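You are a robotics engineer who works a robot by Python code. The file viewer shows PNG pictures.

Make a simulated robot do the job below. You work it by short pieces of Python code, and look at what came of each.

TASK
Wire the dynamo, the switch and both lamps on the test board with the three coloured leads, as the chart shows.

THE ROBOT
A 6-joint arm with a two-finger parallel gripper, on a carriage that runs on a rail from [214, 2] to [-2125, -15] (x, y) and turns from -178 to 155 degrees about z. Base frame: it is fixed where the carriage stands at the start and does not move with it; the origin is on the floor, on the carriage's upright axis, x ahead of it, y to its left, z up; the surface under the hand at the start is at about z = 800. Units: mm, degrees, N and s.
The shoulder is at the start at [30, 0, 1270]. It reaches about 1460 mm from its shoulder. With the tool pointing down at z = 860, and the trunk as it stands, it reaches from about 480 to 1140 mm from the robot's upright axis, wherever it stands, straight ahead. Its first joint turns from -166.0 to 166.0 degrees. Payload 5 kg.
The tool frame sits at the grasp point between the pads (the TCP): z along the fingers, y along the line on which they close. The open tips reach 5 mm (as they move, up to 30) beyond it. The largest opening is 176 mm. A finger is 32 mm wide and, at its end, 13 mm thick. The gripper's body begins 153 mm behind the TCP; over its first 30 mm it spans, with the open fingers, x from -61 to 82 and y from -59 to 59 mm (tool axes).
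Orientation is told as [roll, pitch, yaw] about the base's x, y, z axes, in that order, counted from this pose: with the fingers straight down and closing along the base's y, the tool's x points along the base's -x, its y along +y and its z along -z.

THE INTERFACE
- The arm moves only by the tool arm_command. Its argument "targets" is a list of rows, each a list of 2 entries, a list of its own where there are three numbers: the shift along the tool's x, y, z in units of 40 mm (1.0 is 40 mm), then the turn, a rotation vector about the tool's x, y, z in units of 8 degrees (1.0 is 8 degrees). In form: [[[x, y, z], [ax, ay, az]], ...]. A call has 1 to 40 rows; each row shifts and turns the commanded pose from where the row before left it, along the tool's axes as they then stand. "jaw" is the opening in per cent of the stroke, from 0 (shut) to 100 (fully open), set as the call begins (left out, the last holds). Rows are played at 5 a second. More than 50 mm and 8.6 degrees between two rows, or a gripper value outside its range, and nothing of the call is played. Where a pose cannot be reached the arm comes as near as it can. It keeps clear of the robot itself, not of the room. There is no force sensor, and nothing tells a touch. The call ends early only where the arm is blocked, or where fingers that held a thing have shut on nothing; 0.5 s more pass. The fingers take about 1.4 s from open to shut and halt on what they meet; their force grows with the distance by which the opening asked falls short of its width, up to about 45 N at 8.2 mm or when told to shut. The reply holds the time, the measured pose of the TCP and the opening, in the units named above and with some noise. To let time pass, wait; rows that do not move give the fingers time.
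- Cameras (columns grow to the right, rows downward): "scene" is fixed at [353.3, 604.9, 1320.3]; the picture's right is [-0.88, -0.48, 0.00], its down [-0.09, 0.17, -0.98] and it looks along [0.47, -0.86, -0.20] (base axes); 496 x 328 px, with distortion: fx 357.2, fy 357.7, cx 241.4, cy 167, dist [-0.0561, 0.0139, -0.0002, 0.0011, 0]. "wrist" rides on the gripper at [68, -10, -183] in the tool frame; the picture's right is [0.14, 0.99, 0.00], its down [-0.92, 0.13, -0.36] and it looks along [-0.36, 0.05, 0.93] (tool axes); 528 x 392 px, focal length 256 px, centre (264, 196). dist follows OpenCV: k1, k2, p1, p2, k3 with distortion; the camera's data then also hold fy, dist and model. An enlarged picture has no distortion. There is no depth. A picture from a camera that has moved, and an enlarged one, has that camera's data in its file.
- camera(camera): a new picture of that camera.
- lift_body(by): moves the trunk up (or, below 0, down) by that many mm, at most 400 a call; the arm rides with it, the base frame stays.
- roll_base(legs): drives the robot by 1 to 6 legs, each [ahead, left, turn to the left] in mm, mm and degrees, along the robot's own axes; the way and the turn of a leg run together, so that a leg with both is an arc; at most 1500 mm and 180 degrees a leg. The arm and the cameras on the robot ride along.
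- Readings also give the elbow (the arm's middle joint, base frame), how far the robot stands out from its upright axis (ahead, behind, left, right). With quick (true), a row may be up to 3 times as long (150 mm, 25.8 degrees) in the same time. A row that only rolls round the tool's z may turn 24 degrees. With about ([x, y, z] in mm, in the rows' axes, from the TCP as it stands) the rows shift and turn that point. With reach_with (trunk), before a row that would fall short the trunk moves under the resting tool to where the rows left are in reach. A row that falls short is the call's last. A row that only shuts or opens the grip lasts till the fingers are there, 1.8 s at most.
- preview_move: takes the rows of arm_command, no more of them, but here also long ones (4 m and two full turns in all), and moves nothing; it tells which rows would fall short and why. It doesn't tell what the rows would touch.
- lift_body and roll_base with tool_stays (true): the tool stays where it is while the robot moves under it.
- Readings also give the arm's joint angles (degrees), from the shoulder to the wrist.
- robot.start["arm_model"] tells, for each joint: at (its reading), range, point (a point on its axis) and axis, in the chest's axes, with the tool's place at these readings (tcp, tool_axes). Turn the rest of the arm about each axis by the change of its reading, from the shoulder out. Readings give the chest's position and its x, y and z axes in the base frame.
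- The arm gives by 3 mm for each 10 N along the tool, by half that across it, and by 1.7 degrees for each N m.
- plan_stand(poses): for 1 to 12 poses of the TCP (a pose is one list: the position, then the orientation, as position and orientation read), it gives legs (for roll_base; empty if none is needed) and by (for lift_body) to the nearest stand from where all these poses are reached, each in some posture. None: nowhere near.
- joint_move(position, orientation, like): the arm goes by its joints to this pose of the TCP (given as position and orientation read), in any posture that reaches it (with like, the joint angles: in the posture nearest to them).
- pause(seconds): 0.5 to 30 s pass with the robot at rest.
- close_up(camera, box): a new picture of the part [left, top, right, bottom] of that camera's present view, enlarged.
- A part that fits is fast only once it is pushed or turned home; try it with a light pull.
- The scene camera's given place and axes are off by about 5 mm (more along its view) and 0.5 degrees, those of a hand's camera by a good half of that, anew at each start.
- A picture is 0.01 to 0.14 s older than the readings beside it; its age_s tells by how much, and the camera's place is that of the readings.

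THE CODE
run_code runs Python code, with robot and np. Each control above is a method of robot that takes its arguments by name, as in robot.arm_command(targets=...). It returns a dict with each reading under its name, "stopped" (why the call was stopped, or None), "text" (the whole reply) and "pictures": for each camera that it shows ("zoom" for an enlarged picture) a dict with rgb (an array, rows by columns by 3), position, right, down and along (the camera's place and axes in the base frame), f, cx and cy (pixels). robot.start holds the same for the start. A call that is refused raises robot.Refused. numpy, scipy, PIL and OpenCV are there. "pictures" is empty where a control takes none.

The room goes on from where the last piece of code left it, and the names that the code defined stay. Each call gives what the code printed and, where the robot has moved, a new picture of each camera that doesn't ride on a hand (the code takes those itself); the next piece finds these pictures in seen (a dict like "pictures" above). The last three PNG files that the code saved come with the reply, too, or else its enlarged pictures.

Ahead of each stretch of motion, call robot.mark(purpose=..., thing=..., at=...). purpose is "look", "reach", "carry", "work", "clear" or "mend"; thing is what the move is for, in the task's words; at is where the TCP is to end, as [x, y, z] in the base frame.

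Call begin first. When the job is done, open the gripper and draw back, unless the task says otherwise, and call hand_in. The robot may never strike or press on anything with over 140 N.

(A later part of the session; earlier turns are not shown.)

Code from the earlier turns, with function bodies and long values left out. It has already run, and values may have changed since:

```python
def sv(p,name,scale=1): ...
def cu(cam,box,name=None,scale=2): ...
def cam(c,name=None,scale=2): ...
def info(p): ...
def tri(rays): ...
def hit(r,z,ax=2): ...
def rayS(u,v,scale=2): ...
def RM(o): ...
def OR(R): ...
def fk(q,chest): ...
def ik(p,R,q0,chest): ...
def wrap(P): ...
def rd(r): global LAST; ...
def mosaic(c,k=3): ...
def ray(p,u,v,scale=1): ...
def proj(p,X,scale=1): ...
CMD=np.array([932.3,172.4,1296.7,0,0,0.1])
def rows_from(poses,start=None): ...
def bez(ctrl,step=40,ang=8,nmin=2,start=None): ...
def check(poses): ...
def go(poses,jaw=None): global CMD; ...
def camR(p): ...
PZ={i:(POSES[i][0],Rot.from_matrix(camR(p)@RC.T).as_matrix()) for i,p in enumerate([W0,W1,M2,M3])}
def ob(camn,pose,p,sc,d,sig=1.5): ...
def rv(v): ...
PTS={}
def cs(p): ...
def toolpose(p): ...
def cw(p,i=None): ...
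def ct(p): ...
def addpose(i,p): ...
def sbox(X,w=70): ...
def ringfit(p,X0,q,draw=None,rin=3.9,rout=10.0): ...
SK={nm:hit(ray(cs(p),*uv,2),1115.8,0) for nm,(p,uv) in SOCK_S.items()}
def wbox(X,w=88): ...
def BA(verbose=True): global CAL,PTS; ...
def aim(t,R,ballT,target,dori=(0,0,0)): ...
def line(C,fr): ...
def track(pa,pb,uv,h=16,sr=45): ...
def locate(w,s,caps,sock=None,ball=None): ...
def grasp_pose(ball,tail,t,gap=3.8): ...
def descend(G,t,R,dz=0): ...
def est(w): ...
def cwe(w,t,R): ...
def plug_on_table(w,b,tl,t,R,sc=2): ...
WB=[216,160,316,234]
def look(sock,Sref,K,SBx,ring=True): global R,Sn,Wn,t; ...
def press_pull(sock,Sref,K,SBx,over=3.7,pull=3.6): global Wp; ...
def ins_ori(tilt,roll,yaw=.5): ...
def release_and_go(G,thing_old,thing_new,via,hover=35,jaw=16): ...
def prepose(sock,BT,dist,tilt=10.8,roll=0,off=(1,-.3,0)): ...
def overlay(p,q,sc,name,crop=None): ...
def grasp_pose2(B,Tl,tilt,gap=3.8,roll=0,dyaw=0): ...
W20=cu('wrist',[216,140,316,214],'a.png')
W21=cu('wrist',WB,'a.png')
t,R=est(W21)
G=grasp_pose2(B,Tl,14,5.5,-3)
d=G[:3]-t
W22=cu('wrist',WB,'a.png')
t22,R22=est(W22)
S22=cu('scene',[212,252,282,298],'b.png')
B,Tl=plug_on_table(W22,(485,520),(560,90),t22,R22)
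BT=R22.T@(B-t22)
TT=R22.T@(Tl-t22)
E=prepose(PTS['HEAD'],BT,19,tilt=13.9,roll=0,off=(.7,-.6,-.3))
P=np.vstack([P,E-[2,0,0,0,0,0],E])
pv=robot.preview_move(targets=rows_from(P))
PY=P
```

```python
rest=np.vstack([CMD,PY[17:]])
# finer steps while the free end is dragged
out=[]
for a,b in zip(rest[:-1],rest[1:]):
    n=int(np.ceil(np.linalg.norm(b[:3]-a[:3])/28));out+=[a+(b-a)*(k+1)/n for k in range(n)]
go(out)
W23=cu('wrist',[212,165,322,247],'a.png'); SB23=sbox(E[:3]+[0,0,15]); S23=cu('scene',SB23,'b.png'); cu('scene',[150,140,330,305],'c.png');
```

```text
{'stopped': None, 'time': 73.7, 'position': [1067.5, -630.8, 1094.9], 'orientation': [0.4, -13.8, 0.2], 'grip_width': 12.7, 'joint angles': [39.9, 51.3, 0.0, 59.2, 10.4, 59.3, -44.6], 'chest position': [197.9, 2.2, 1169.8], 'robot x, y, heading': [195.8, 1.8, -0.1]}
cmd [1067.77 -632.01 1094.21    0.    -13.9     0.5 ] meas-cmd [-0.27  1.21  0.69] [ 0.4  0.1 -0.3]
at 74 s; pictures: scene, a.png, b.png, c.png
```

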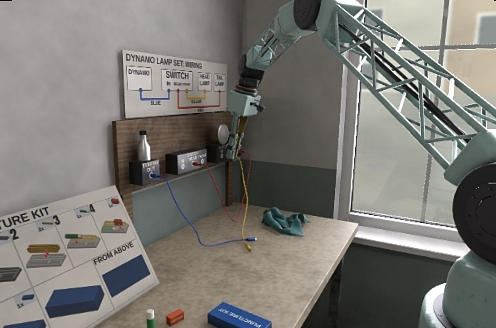

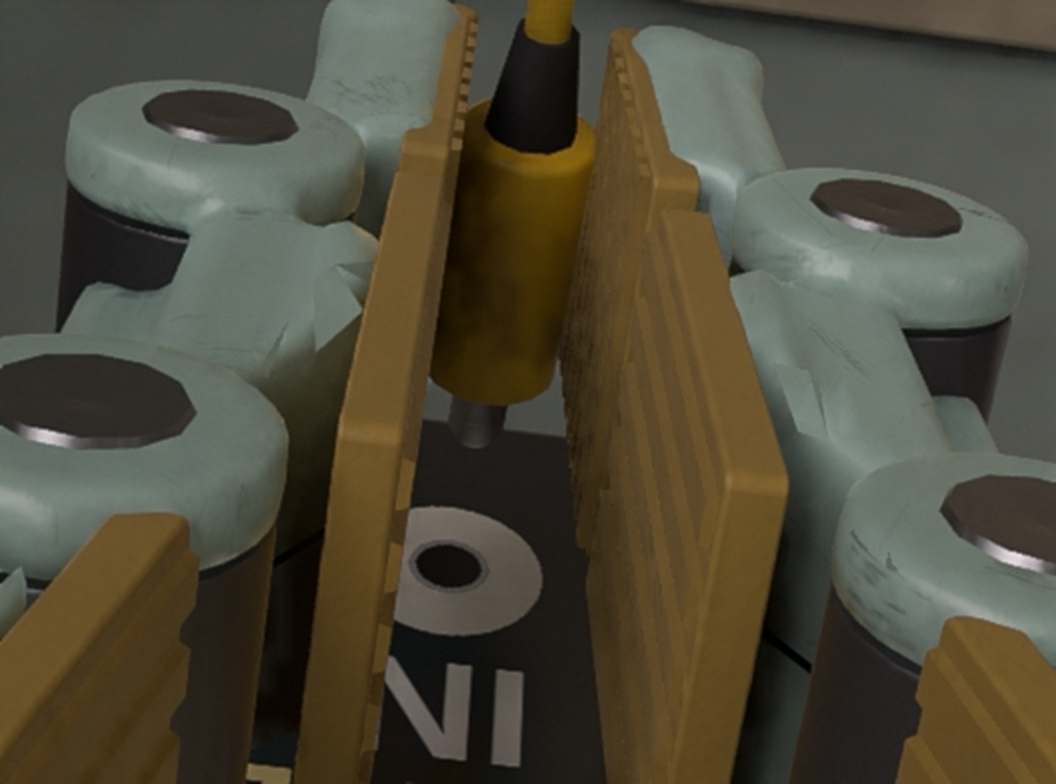

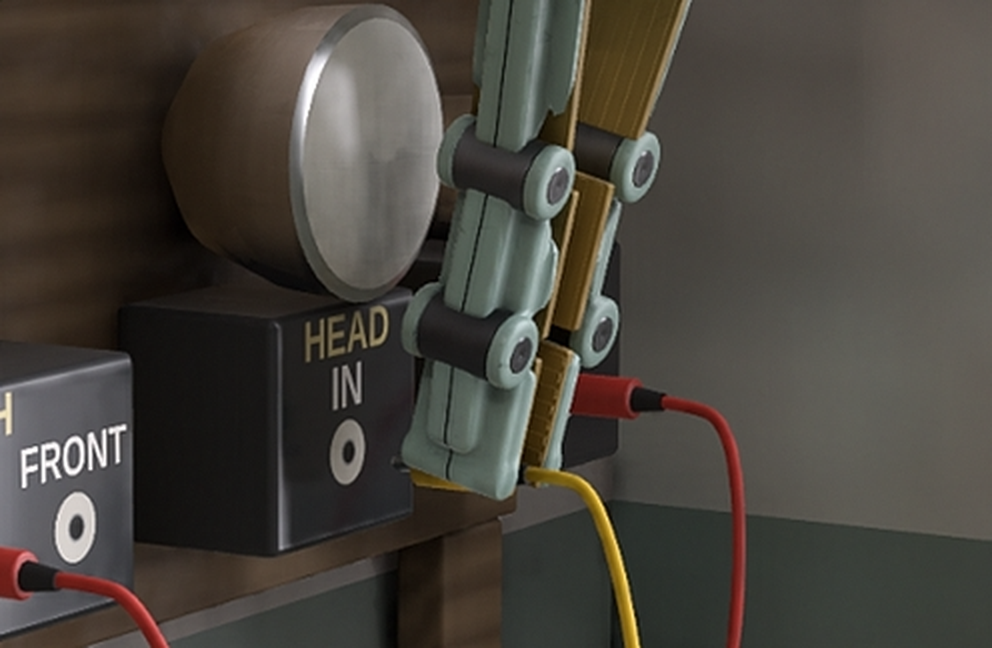

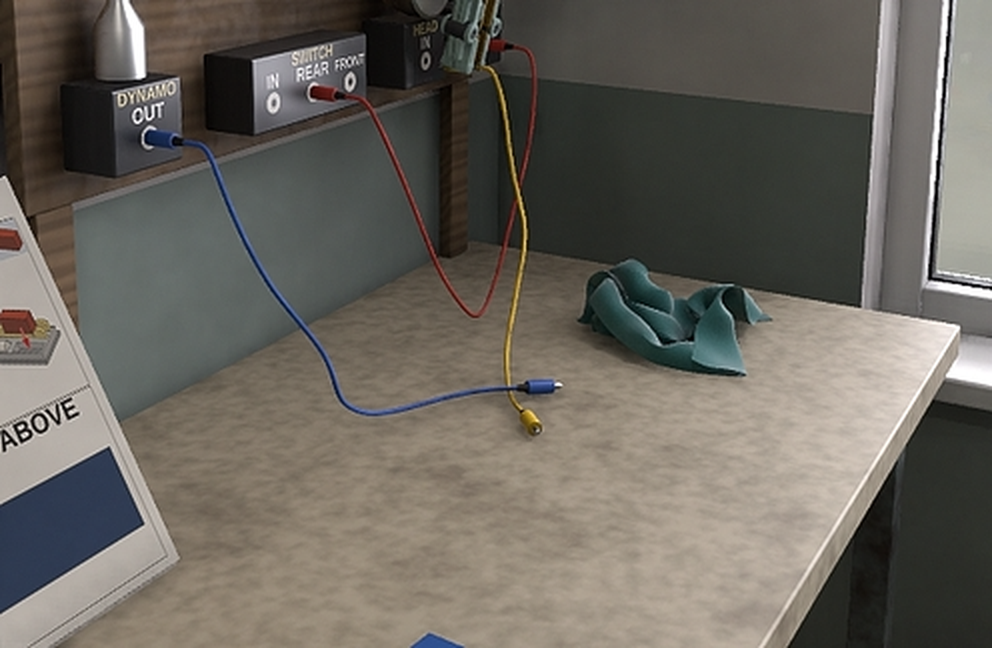

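```python
addpose(23,W23)
K23={'T:k1+':(522,354),'T:k1-':(602,334),'T:k2+':(559,186),'T:k2-':(645,169)}
ob('s',23,S23,2,{**K23,'T:y2t':(528,474)})
ob('w',23,W23,2,{'T:y2t':(549,32),'T:y2b':(476,420)},2)
PZ[22]=(t22,R22); ob('s',22,S22,2,{'T:y2b':(650,498)})
uv,rr,e=ringfit(W23,PTS['HEAD'],cw(W23),rin=3.2,rout=9.4);print(uv*2,rr,e);ob('w',23,W23,1,{'HEAD':uv},.5)
BA(['HEAD','T:y2t','T:y2b'])
t,R=CAL['pz'][23];print(t,OR(R),'sock-ball',PTS['HEAD']-t-R@BT,PTS['HEAD']-t-R@PTS['T:y2b'], proj(ct(W23),BT,2),R@(PTS['T:y2b']-PTS['T:y2t']))
M23=mosaic('wrist');sv(M23,'a.png')
S23t=cu('scene',[215,218,285,264],'b.png')
```

```text
pose 23 [ 1.24  0.13 -1.24] [-0.3   0.02  0.1 ]
[447.84 565.53] [3.21 9.31] 0.08541603682530674
rms 0.4735193213948791 cal [ 3.76 -6.61  0.8  -0.    0.75  0.21  1.33 -0.82  1.14  0.35 -0.06 -0.09
 15.7   4.11 29.25] 
sd [0.97 0.79 1.04 0.04 0.05 0.04 0.32 0.3  0.67 0.06 0.07 0.06 0.16 0.67
 0.72]
 big ('s', 18, 'T:r2b') [-1.92 -1.21]
HEAD [1119.27 -632.11 1068.98] [0.4  0.36 0.76]
T:y2b [-25.31  -0.62  32.57] [0.35 0.23 0.88]
T:y2t [16.18  0.13 22.68] [0.27 0.22 0.85]
lastpose corr [ 0.41 -0.67 -0.17 -0.01 -0.03 -0.01]
[1068.53 -631.4  1094.11] [  0.25 -13.82   0.24] sock-ball [18.52 -0.66  0.25] [18.38 -0.36  0.45] [479.56 421.02] [42.65 -0.53  0.31]
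at 74 s; pictures: a.png, b.png
```

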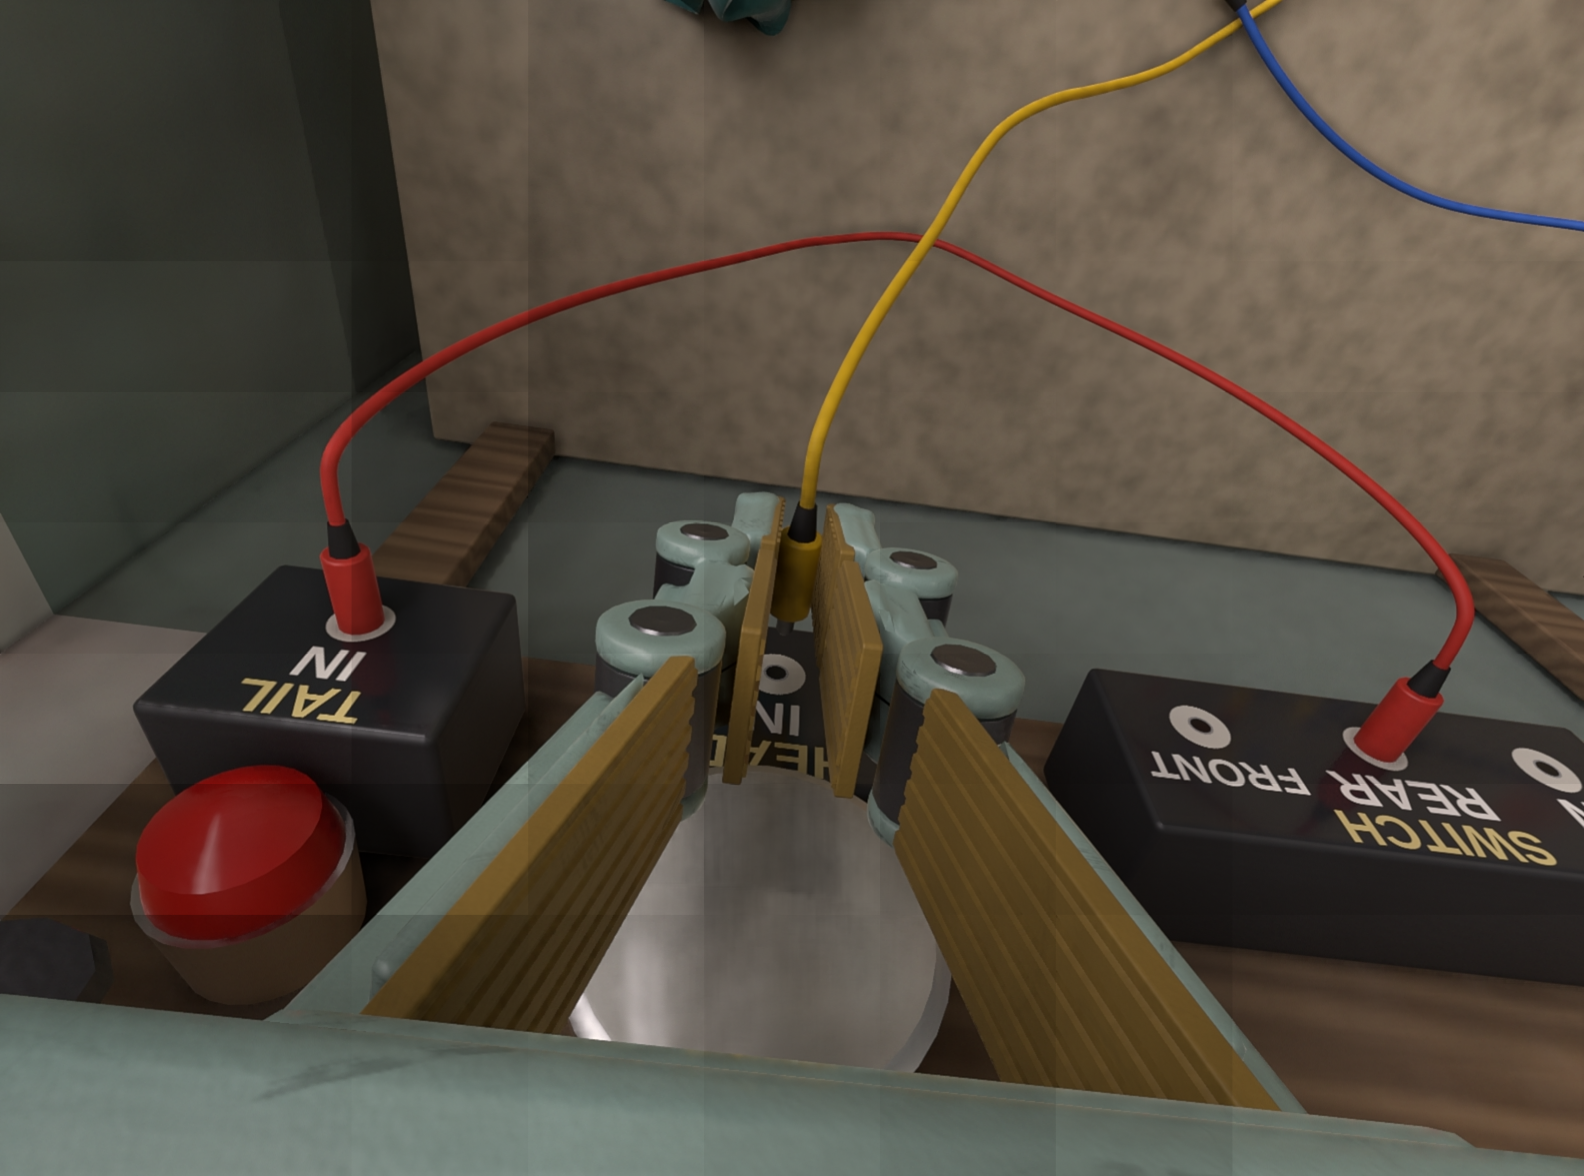

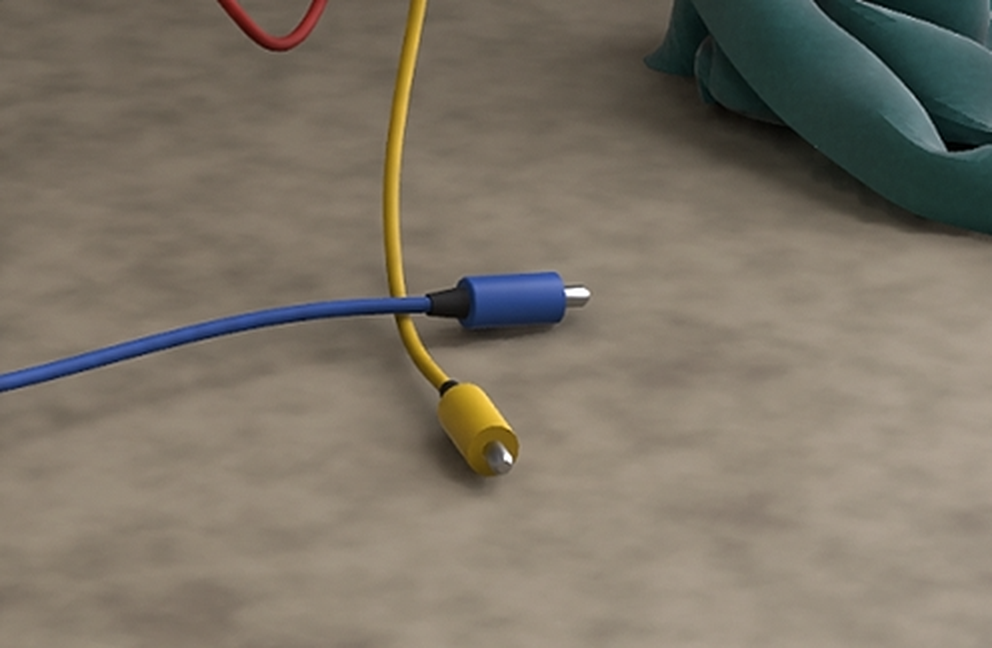

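```python
SK['IN']=PTS['IN']
for nm in('FRONT',):
    p=cu('wrist',wbox(SK[nm]));uv,rr,e=ringfit(p,SK[nm],cw(p),rin=3.2,rout=9.4);print('w',nm,uv,rr,e);ob('w',23,p,1,{nm:uv},.5)
BA(['HEAD','FRONT','IN','T:y2b'])
BT=PTS['T:y2b'].copy()
robot.mark(purpose='work',thing='yellow lead into head lamp IN',at=[1094,-632,1094])
go([CMD+[d,-.4,.7,0,.2,.9] for d in (5.5,10.5,12.8,13.5)])
look('HEAD',S23,K23,SB23)
```

```text
w FRONT [271.69 197.44] [3.11 9.58] 0.1553729410832987
rms 0.46954132895482187 cal [ 3.78 -6.63  0.85 -0.    0.75  0.21  1.32 -0.79  1.15  0.36 -0.05 -0.09
 15.7   4.09 29.25] 
sd [0.97 0.79 1.04 0.04 0.05 0.04 0.32 0.3  0.67 0.06 0.07 0.06 0.16 0.67
 0.72]
 big ('s', 18, 'T:r2b') [-1.92 -1.21]
FRONT [1118.58 -492.45 1069.1 ] [0.38 0.42 0.75]
HEAD [1119.25 -632.12 1068.96] [0.4  0.36 0.76]
IN [1117.73 -372.43 1068.97] [0.4  0.38 0.77]
T:y2b [-25.3   -0.62  32.55] [0.35 0.23 0.88]
lastpose corr [ 0.41 -0.69 -0.21 -0.03 -0.02  0.01]
{'stopped': None, 'time': 74.9, 'position': [1082.1, -634.0, 1096.9], 'orientation': [-0.2, -13.8, 1.2], 'grip_width': 12.7, 'joint angles': [39.5, 52.6, 0.0, 56.2, 10.1, 60.9, -44.8], 'chest position': [197.9, 2.3, 1169.8], 'robot x, y, heading': [195.8, 1.8, -0.1]}
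cmd [1081.27 -632.41 1094.91    0.    -13.7     1.4 ] meas-cmd [ 0.83 -1.59  1.99] [-0.2 -0.1 -0.2]
ring [488.08 556.63] [2.91 9.4 ] 0.2
tool [1081.88 -633.5  1095.69] [ -0.19 -13.81   1.3 ] vs read [-0.88  0.83 -0.35] maxres 1.1 tool-cmd [ 0.61 -1.08  0.79]
sock-ball [ 5.03  1.36 -1.16]
at 75 s; pictures: scene, a.png, b.png
```

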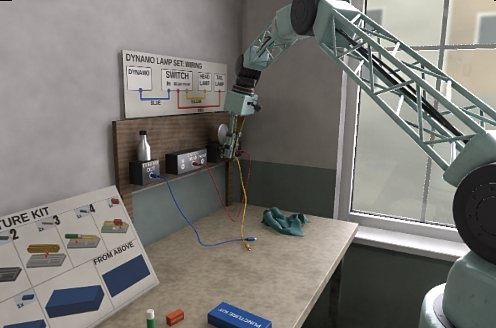

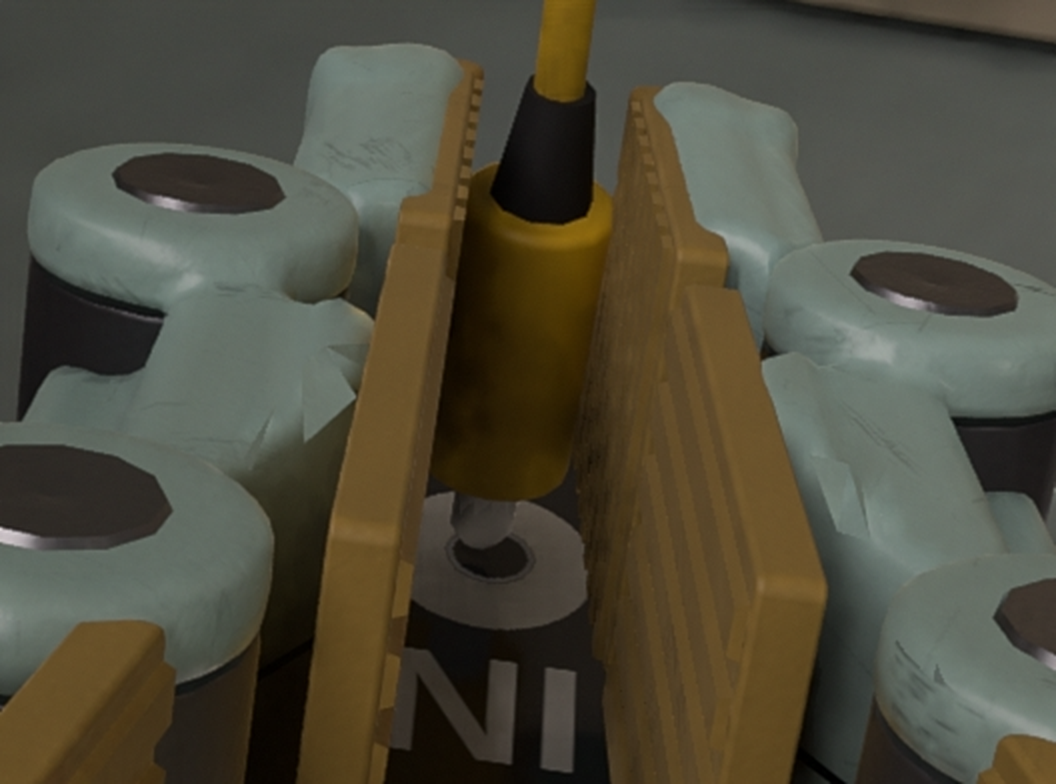

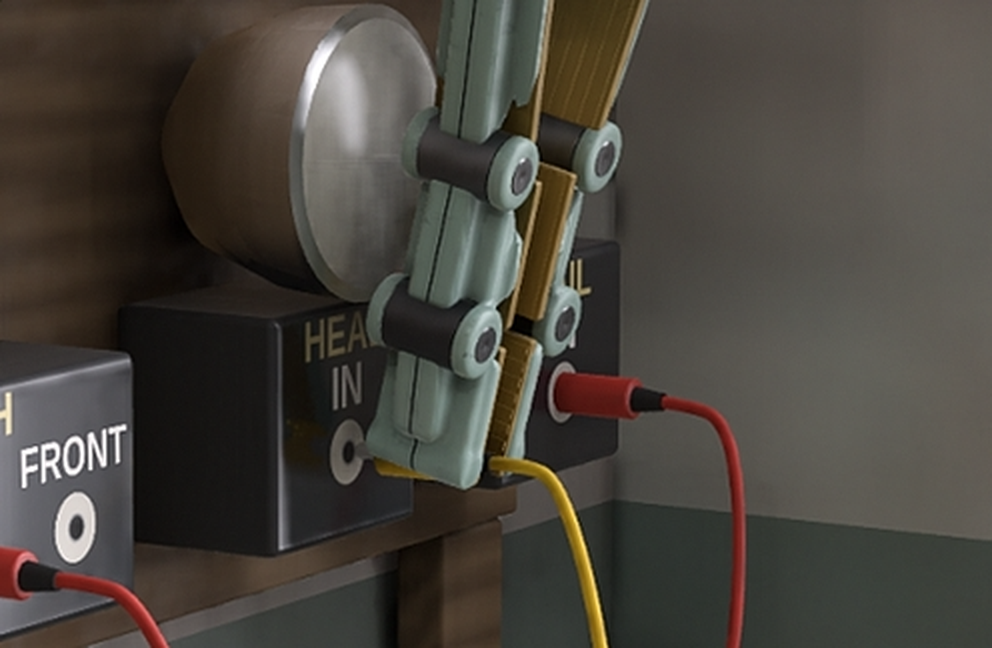

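```python
go([CMD+[d,1.1,-.8,0,0,0] for d in (1.3,3.8,6.2)])
look('HEAD',S23,K23,SB23,False)
```

```text
{'stopped': None, 'time': 76.0, 'position': [1087.7, -633.2, 1095.4], 'orientation': [-0.1, -13.4, 1.2], 'grip_width': 12.7, 'joint angles': [39.2, 53.2, 0.0, 55.0, 9.8, 61.7, -44.3], 'chest position': [197.8, 2.2, 1169.8], 'robot x, y, heading': [195.7, 1.8, -0.1]}
cmd [1087.47 -631.31 1094.11    0.    -13.7     1.4 ] meas-cmd [ 0.23 -1.89  1.29] [-0.1  0.3 -0.2]
tool [1087.24 -632.53 1094.88] [ -0.13 -13.5    1.31] vs read [-0.78 -0.43 -0.56] maxres 1.0 tool-cmd [-0.23 -1.22  0.78]
sock-ball [-0.2   0.36 -0.18]
at 76 s; pictures: scene, a.png, b.png
```

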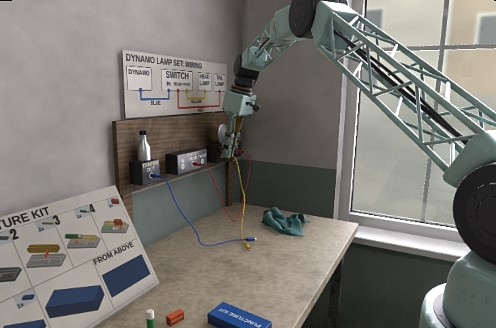

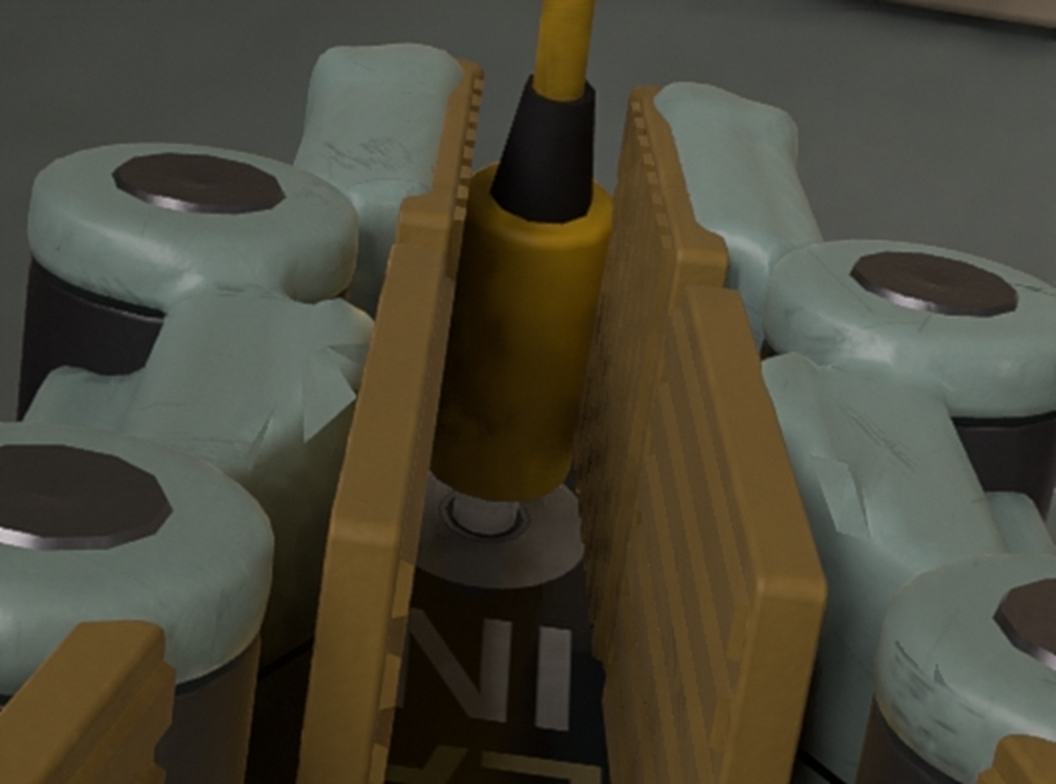

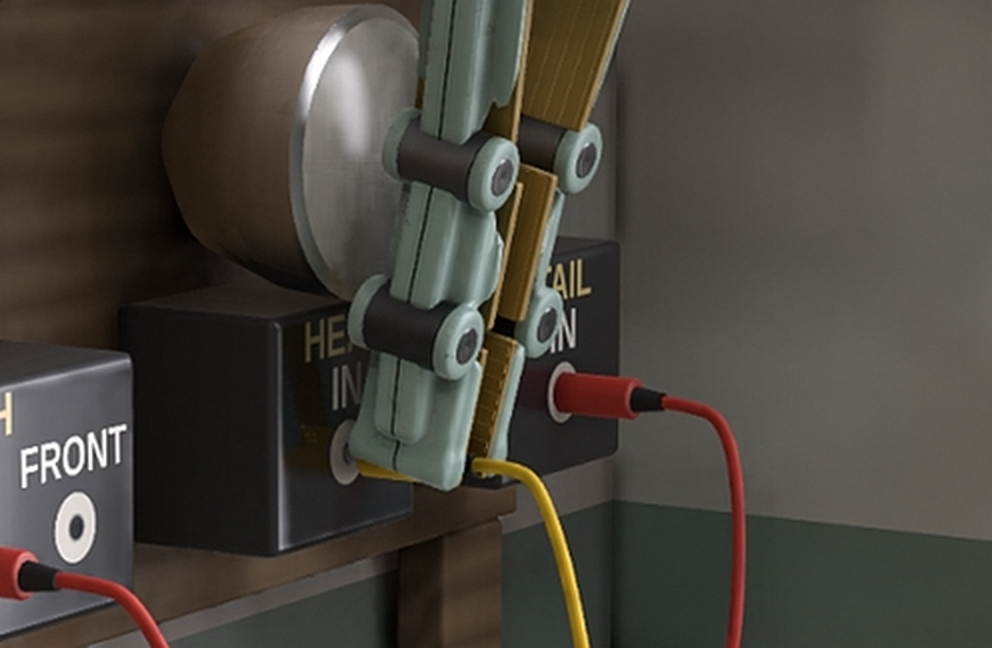

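```python
press_pull('HEAD',S23,K23,SB23,over=4.0,pull=3.4)
S24=cu('scene',[215,218,285,264],'b.png')
```

```text
seat 1093.8563852864493 10.38661726162536
{'stopped': None, 'time': 77.3, 'position': [1095.0, -633.5, 1097.1], 'orientation': [-0.1, -13.3, 1.2], 'grip_width': 12.7, 'joint angles': [38.9, 54.0, 0.0, 53.2, 9.6, 62.8, -43.7], 'chest position': [197.3, 2.3, 1169.8], 'robot x, y, heading': [195.7, 1.8, -0.1]}
cmd [1097.86 -631.31 1094.11    0.    -13.7     1.4 ] meas-cmd [-2.86 -2.19  2.99] [-0.1  0.4 -0.2]
tool [1094.38 -632.81 1094.9 ] [ -0.12 -13.37   1.28] vs read [-0.45 -0.14 -1.23] maxres 1.5 tool-cmd [-3.47 -1.5   0.8 ]
sock-ball [-7.28  0.66 -0.13]
{'stopped': None, 'time': 78.0, 'position': [1094.6, -633.3, 1096.7], 'orientation': [-0.4, -14.1, 1.2], 'grip_width': 12.7, 'joint angles': [39.0, 53.4, 0.0, 54.7, 10.0, 61.2, -44.1], 'chest position': [198.2, 2.2, 1169.8], 'robot x, y, heading': [196.0, 1.8, -0.1]}
cmd [1090.46 -631.31 1094.11    0.    -13.7     1.4 ] meas-cmd [ 4.14 -1.99  2.59] [-0.4 -0.4 -0.2]
tool [1094.14 -632.74 1094.67] [ -0.41 -14.11   1.23] vs read [-0.33 -0.03 -1.4 ] maxres 1.8 tool-cmd [ 3.69 -1.42  0.57]
sock-ball [-7.37  0.77 -0.32]
shift of face / plug px [-1.56  3.39] [-0.13 -0.05]
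at 78 s; pictures: scene, c.png, a.png, b.png
```

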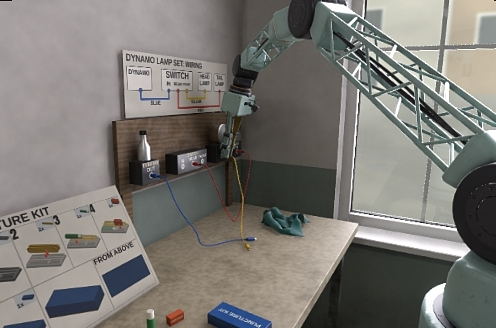

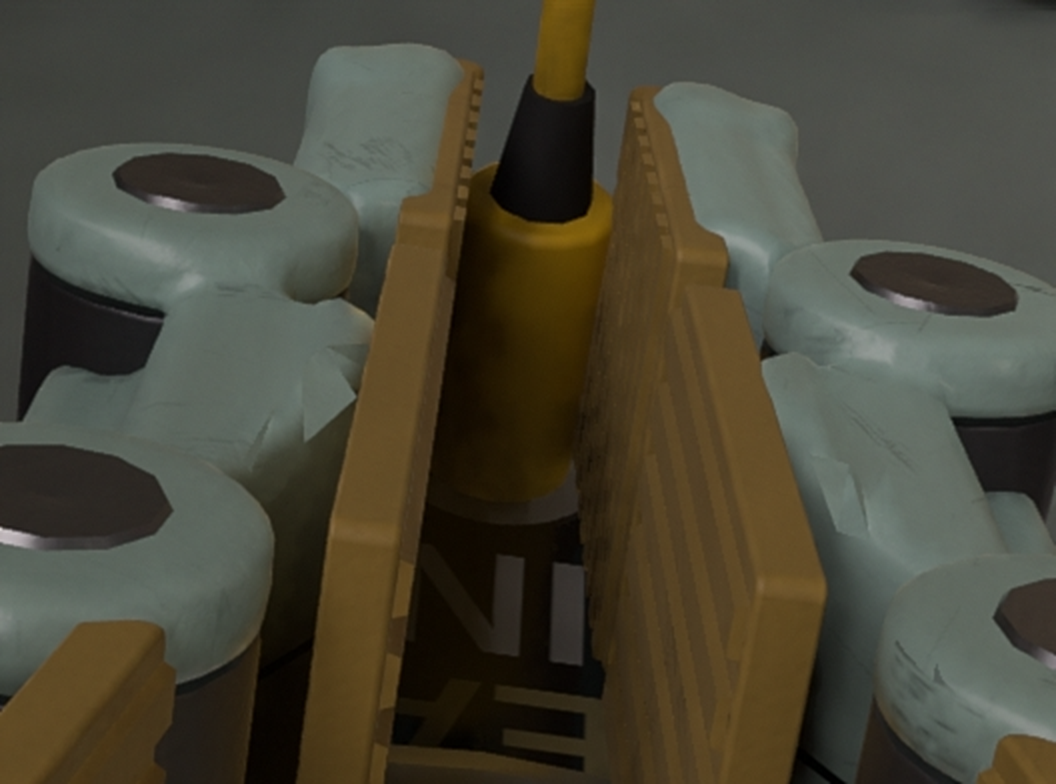

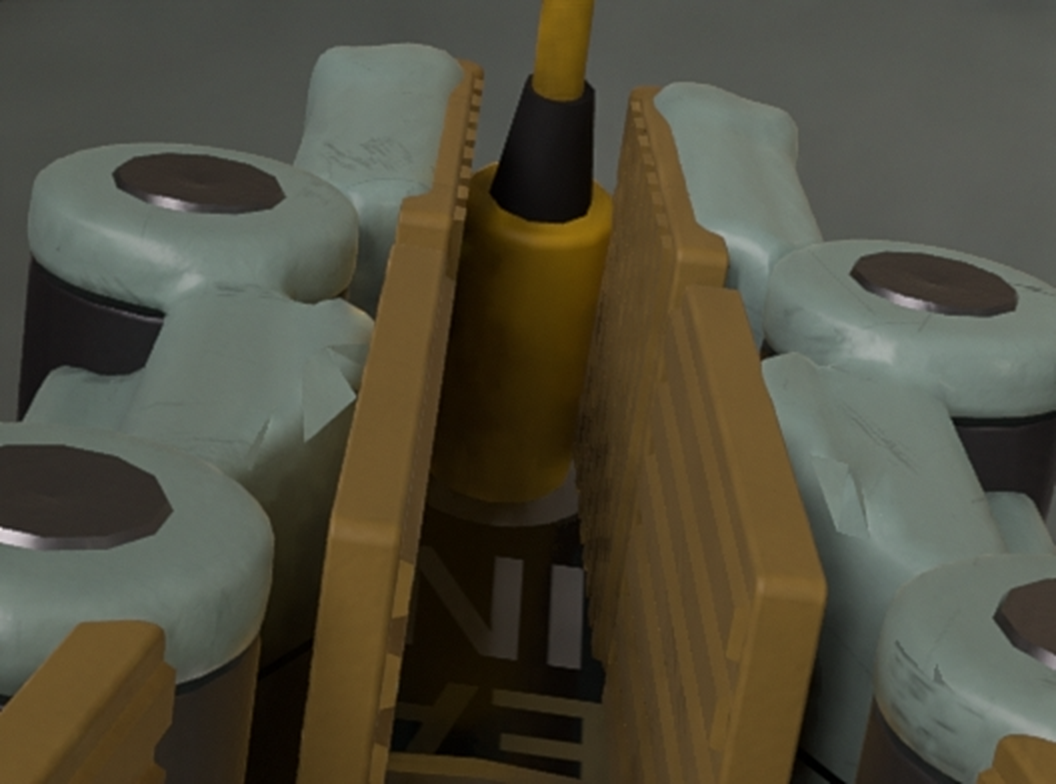

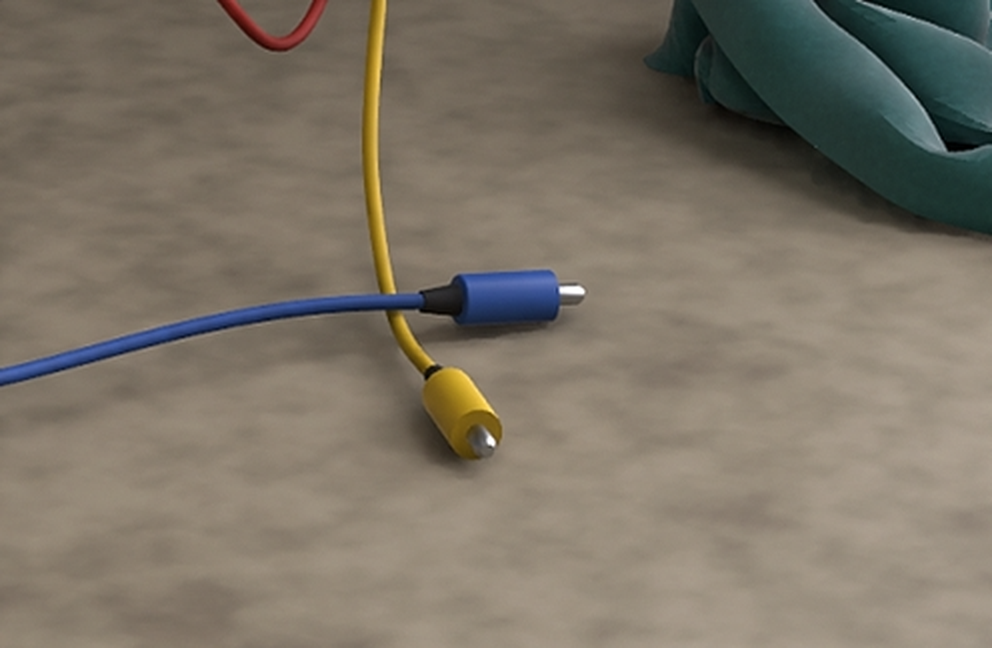

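```python
print(tri([ray(cw(M23,23),1240,8),ray(cs(S23t),428,304,2)]))
for zb,zt in ((805.8,805.6),(805.3,808),(805,810),(804.5,812)):
    B=hit(ray(cs(S24),574,294,2),zb);Tl=hit(ray(cs(S24),422,301,2),zt);d=B-Tl;print(B,Tl,np.linalg.norm(d),np.degrees(np.arctan2(d[1],d[0])))
B1=hit(ray(cs(S24),484,444,2),805.8);T1=hit(ray(cs(S24),432,372,2),805.6);d=B1-T1;print(B1,T1,np.linalg.norm(d),np.degrees(np.arctan2(d[1],d[0])))
```

```text
(array([ 914.89, -458.91,  809.13]), [0.8, 0.8])
[ 888.17 -490.66  805.8 ] [ 920.19 -467.31  805.6 ] 39.62593523877654 -143.89771060427054
[ 888.68 -491.71  805.3 ] [ 917.56 -462.35  808.  ] 41.275144854045166 -134.52185588774114
[ 888.99 -492.35  805.  ] [ 915.38 -458.21  810.  ] 43.431276121683545 -127.70490798222255
[ 889.51 -493.4   804.5 ] [ 913.19 -454.08  812.  ] 46.51454236044012 -121.06218603805816
[ 866.63 -398.91  805.8 ] [ 897.27 -429.8   805.6 ] 43.50246335815207 134.76825516820296
at 78 s; pictures: none, as the robot has not moved
```

```python
B=hit(ray(cs(S24),574,294,2),805.1);Tl=hit(ray(cs(S24),422,301,2),809.4)
G=grasp_pose(B,Tl,6,3.8);print(G)
Pz=release_and_go(G,'yellow lead','blue lead',[[900,-560,1140,0,-9,-45]],hover=45)
W25=cu('wrist',[216,125,326,207],'a.png');t,R=est(W25)
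S25=cu('scene',[215,218,285,264],'b.png')
```

```text
[ 907.39 -469.86  829.58    0.     -6.   -129.71]
{'stopped': None, 'time': 78.7, 'position': [1095.1, -631.3, 1094.4], 'orientation': [-0.1, -13.5, 1.1], 'grip_width': 28.3, 'joint angles': [38.9, 53.8, 0.0, 53.6, 9.6, 62.4, -43.6], 'chest position': [197.9, 2.2, 1169.8], 'robot x, y, heading': [195.7, 1.8, -0.1]}
cmd [1092.86 -631.31 1094.11    0.    -13.7     1.4 ] meas-cmd [2.24 0.01 0.29] [-0.1  0.2 -0.3]
n 21 min [ 32.45  39.41   0.    54.18  -9.98  36.72 -44.56   0.  ] max [ 39.59  53.08   0.    95.46  10.01  62.9  105.24   0.  ] end [ 32.45  49.04   0.    95.46  -9.98  36.72 105.24   0.  ]
every row is in reach
{'stopped': None, 'time': 83.4, 'position': [906.6, -470.9, 874.4], 'orientation': [-0.1, -6.3, -129.6], 'grip_width': 28.3, 'joint angles': [32.5, 49.2, 0.0, 94.9, -10.3, 37.3, 105.5], 'chest position': [197.8, 2.3, 1169.8], 'robot x, y, heading': [195.8, 1.8, -0.1]}
cmd [ 905.89 -469.56  873.58   -0.05   -6.   -129.61] meas-cmd [ 0.71 -1.34  0.82] [-0.05 -0.3   0.01]
at 83 s; pictures: scene, c.png, a.png, b.png
```

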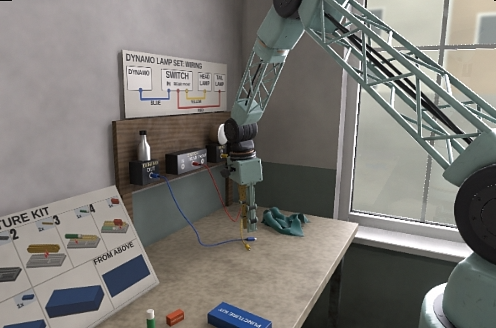

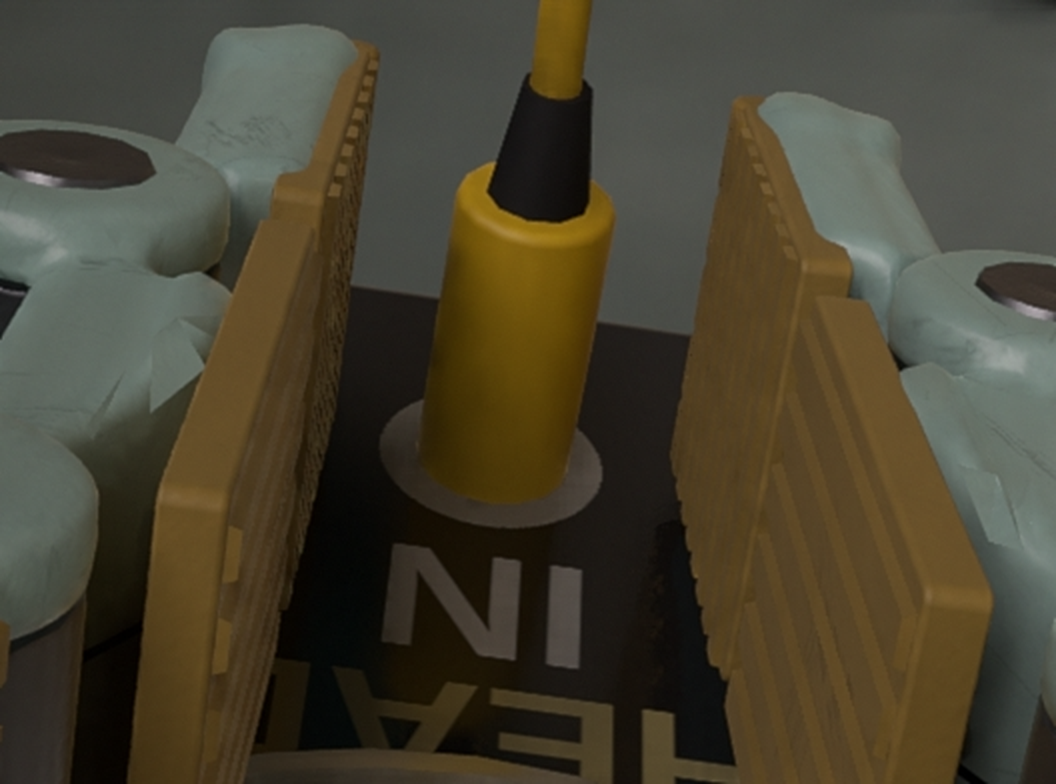

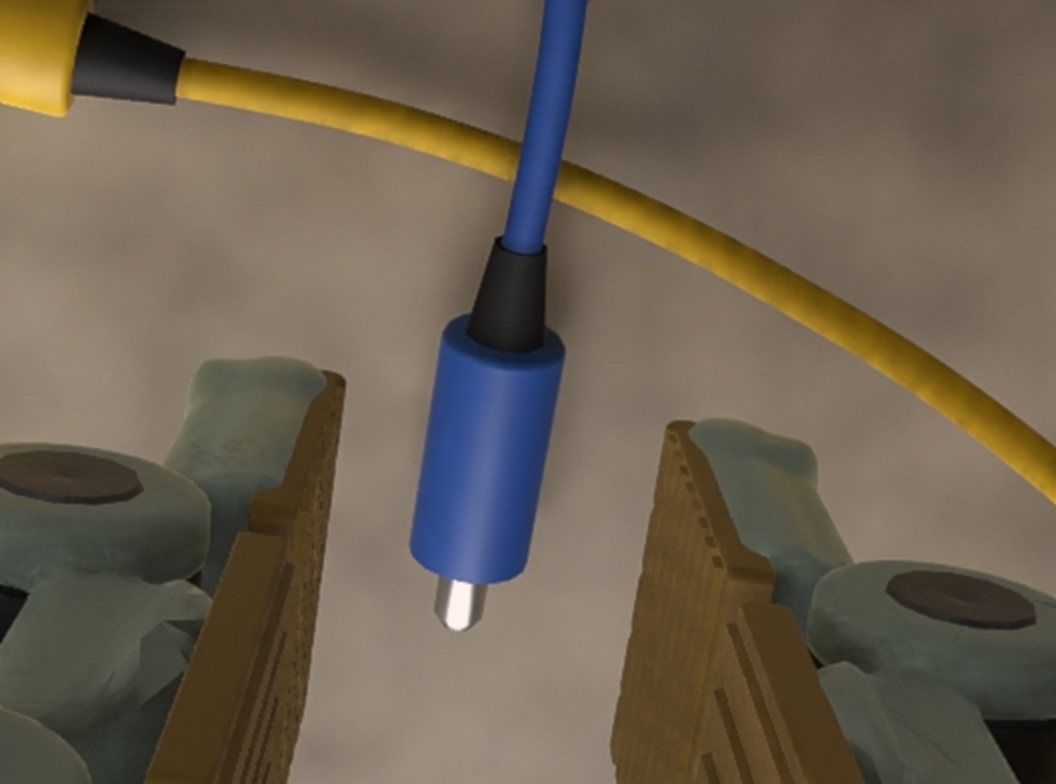

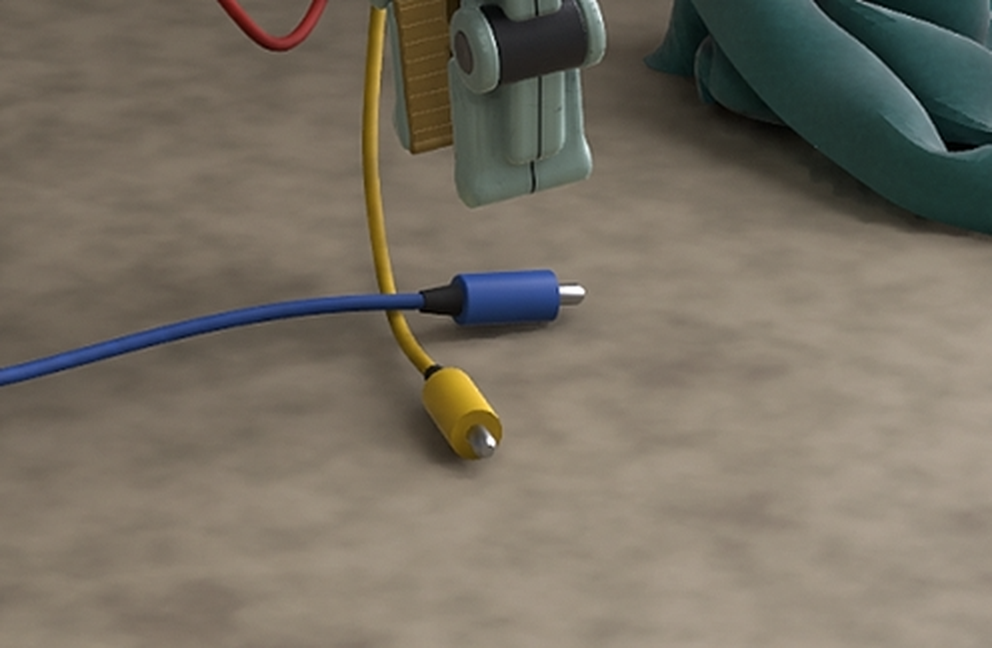

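```python
q=cwe(W25,t,R)
B,e1=tri([ray(q,459,607,2),ray(cs(S25),574,294,2)]);Tl,e2=tri([ray(q,522,243,2),ray(cs(S25),422,301,2)]);d=B-Tl
print(B,e1,Tl,e2,np.linalg.norm(d),np.degrees(np.arctan2(d[1],d[0])),np.degrees(np.arcsin(d[2]/np.linalg.norm(d))))
G=grasp_pose(B,Tl,6,3.8);print(G,t)
sc=np.array([(432,372),(410,343),(393,305),(381,255),(373,200),(371,130),(374,60),(378,0)],float)
ss=np.array([np.interp(np.linspace(0,7,200),range(8),sc[:,k]) for k in(0,1)]).T
for uv in[(180,80),(360,110),(535,170),(700,240),(850,330),(950,398),(1050,475)]:
    X,e=min((tri([ray(q,*uv,2),ray(cs(S25),*s,2)]) for s in ss),key=lambda a:a[1][0]);print(X,e,RM(G[3:]).T@(X-G[:3]))
Bb,Tb=B,Tl
```

```text
[ 889.13 -492.53  804.88] [0.0, 0.0] [ 916.68 -459.93  808.97] [0.4, 0.4] 42.879030625147976 -130.1948968181548 -5.4778884962301
[ 907.88 -470.33  829.58    0.     -6.   -130.19] [ 906.3  -471.68  874.07]
[ 910.26 -421.09  862.49] [0.0, 0.0] [ 35.5  -29.97 -36.83]
[ 910.47 -439.89  809.64] [0.0, 0.0] [ 26.88 -17.67  17.22]
[ 921.61 -454.32  808.27] [0.2, 0.2] [23.2   0.14 18.99]
[ 931.23 -471.43  800.57] [0.3, 0.3] [17.18 18.54 27.37]
[ 938.82 -495.85  779.37] [0.0, 0.0] [ 5.72 40.1  49.89]
[ 944.23 -515.43  764.56] [0.0, 0.0] [-4.13 56.86 65.82]
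[ 951.68 -496.73  835.95] [0.0, 0.0] [ 7.39 50.49 -7.18]
at 83 s; pictures: none, as the robot has not moved
```

```python
for uv in[(700,240),(775,283),(850,330),(950,398)]:
    print(uv,[ (RM(G[3:]).T@(hit(ray(q,*uv,2),z)-G[:3])).round(1).tolist() for z in (803,810,820)], [proj(cs(S25),hit(ray(q,*uv,2),z),2).round().tolist() for z in (803,810,820)])
```

```text
(700, 240) [[18.0, 18.3, 24.8], [19.3, 17.5, 17.7], [21.2, 16.2, 7.4]] [[388.0, 297.0], [382.0, 274.0], [374.0, 241.0]]
(775, 283) [[14.7, 26.8, 25.2], [16.1, 25.7, 18.0], [18.2, 24.2, 7.7]] [[388.0, 283.0], [382.0, 261.0], [374.0, 228.0]]
(850, 330) [[10.9, 35.6, 25.6], [12.5, 34.2, 18.4], [14.7, 32.3, 8.1]] [[390.0, 269.0], [384.0, 247.0], [375.0, 215.0]]
(950, 398) [[5.3, 47.6, 26.2], [7.0, 45.9, 19.0], [9.4, 43.5, 8.6]] [[393.0, 249.0], [387.0, 228.0], [379.0, 197.0]]
at 83 s; pictures: none, as the robot has not moved
```

```python
G=grasp_pose(Bb,Tb,6,3.5);G[:3]+=RM(G[3:])@np.array([0,-.7,0])
P=np.array(descend(G,t,R,.8))+[-.7,.2,0,0,0,0]
P=np.vstack([(CMD*.35+P[0]*.65),P[0]*.55+P[1]*.45,P[1]*.8+P[2]*.2,P[2:]])
go(P,jaw=12.6)
W26=cu('wrist',[216,145,326,227],'a.png');t,R=est(W26);print(t)
S26=cu('scene',[215,218,285,264],'b.png')
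```

```text
{'stopped': None, 'time': 84.9, 'position': [906.8, -469.8, 830.9], 'orientation': [-0.2, -6.1, -130.2], 'grip_width': 22.5, 'joint angles': [32.5, 52.1, 0.0, 95.2, -10.7, 34.1, 106.7], 'chest position': [197.9, 2.2, 1169.8], 'robot x, y, heading': [195.8, 1.8, -0.1]}
cmd [ 906.05 -467.79  829.89   -0.05   -6.   -130.23] meas-cmd [ 0.75 -2.01  1.01] [-0.15 -0.1   0.03]
[ 906.64 -470.7   830.86]
at 85 s; pictures: scene, a.png, b.png
```

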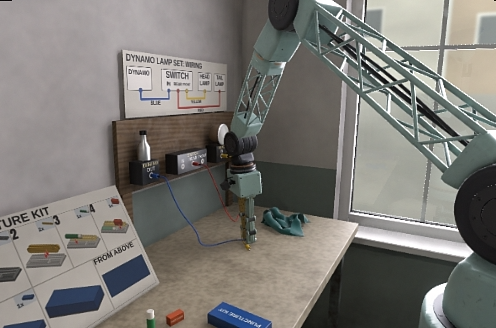

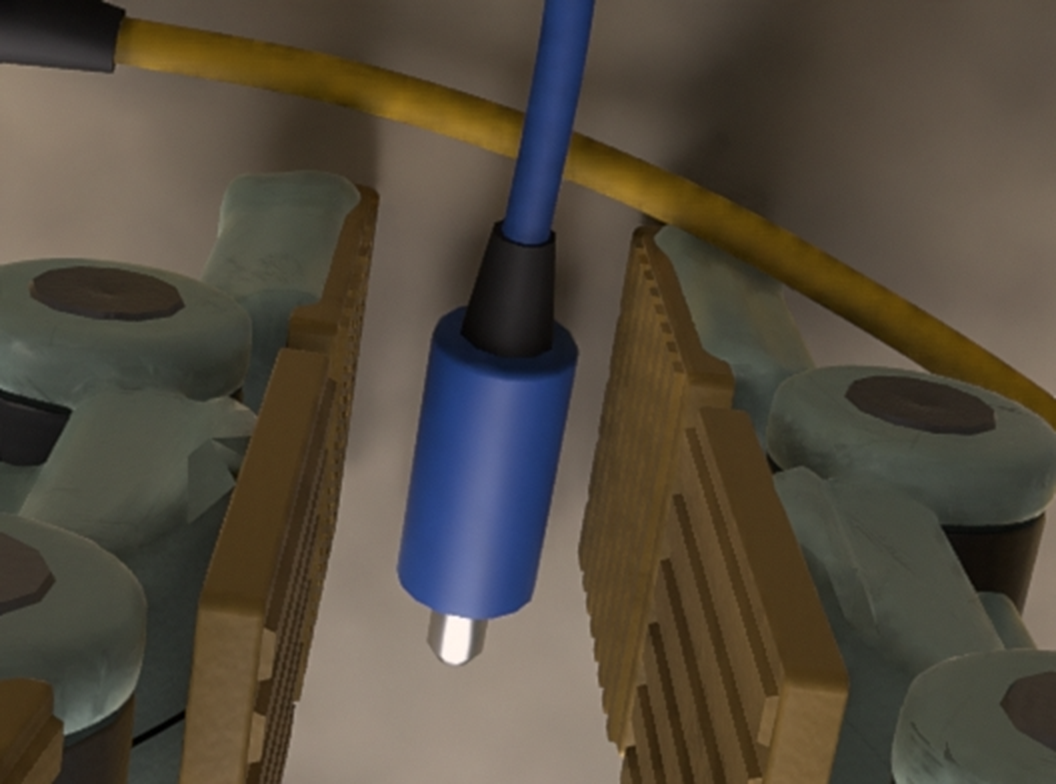

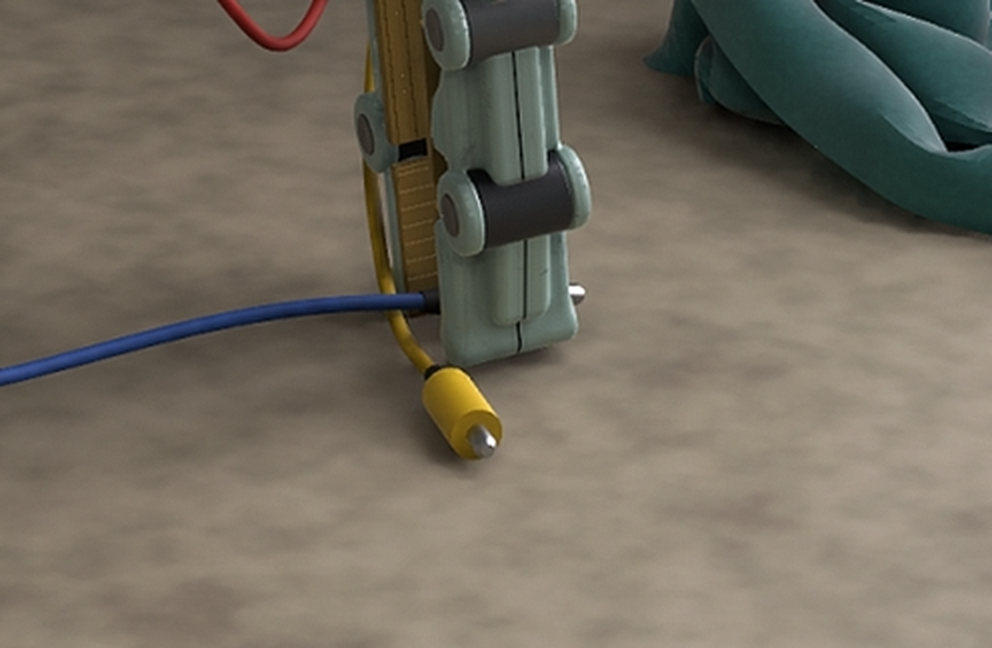

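```python
q=cwe(W26,t,R);B=hit(ray(q,456,638,2),Bb[2]);Tl=hit(ray(q,526,231,2),Tb[2]);G=grasp_pose(B,Tl,6,4.2);d=G[:3]-t;print(d)
go([CMD+np.r_[d[:2]*.8,d[2]*.7,0,0,0]],jaw=0)
W27=cu('wrist',WB,'a.png');t27,R27=est(W27);print(t27); S27=cu('scene',[215,218,285,264],'b.png')
```

```text
[ 1.38 -0.35 -1.28]
{'stopped': None, 'time': 85.5, 'position': [906.8, -470.3, 830.2], 'orientation': [-0.2, -6.1, -130.2], 'grip_width': 12.7, 'joint angles': [32.4, 52.2, 0.0, 95.1, -10.8, 34.2, 106.8], 'chest position': [197.9, 2.2, 1169.8], 'robot x, y, heading': [195.8, 1.8, -0.1]}
cmd [ 907.16 -468.07  828.99   -0.05   -6.   -130.23] meas-cmd [-0.36 -2.23  1.21] [-0.15 -0.1   0.03]
[ 906.94 -470.61  829.88]
at 86 s; pictures: scene, a.png, b.png
```

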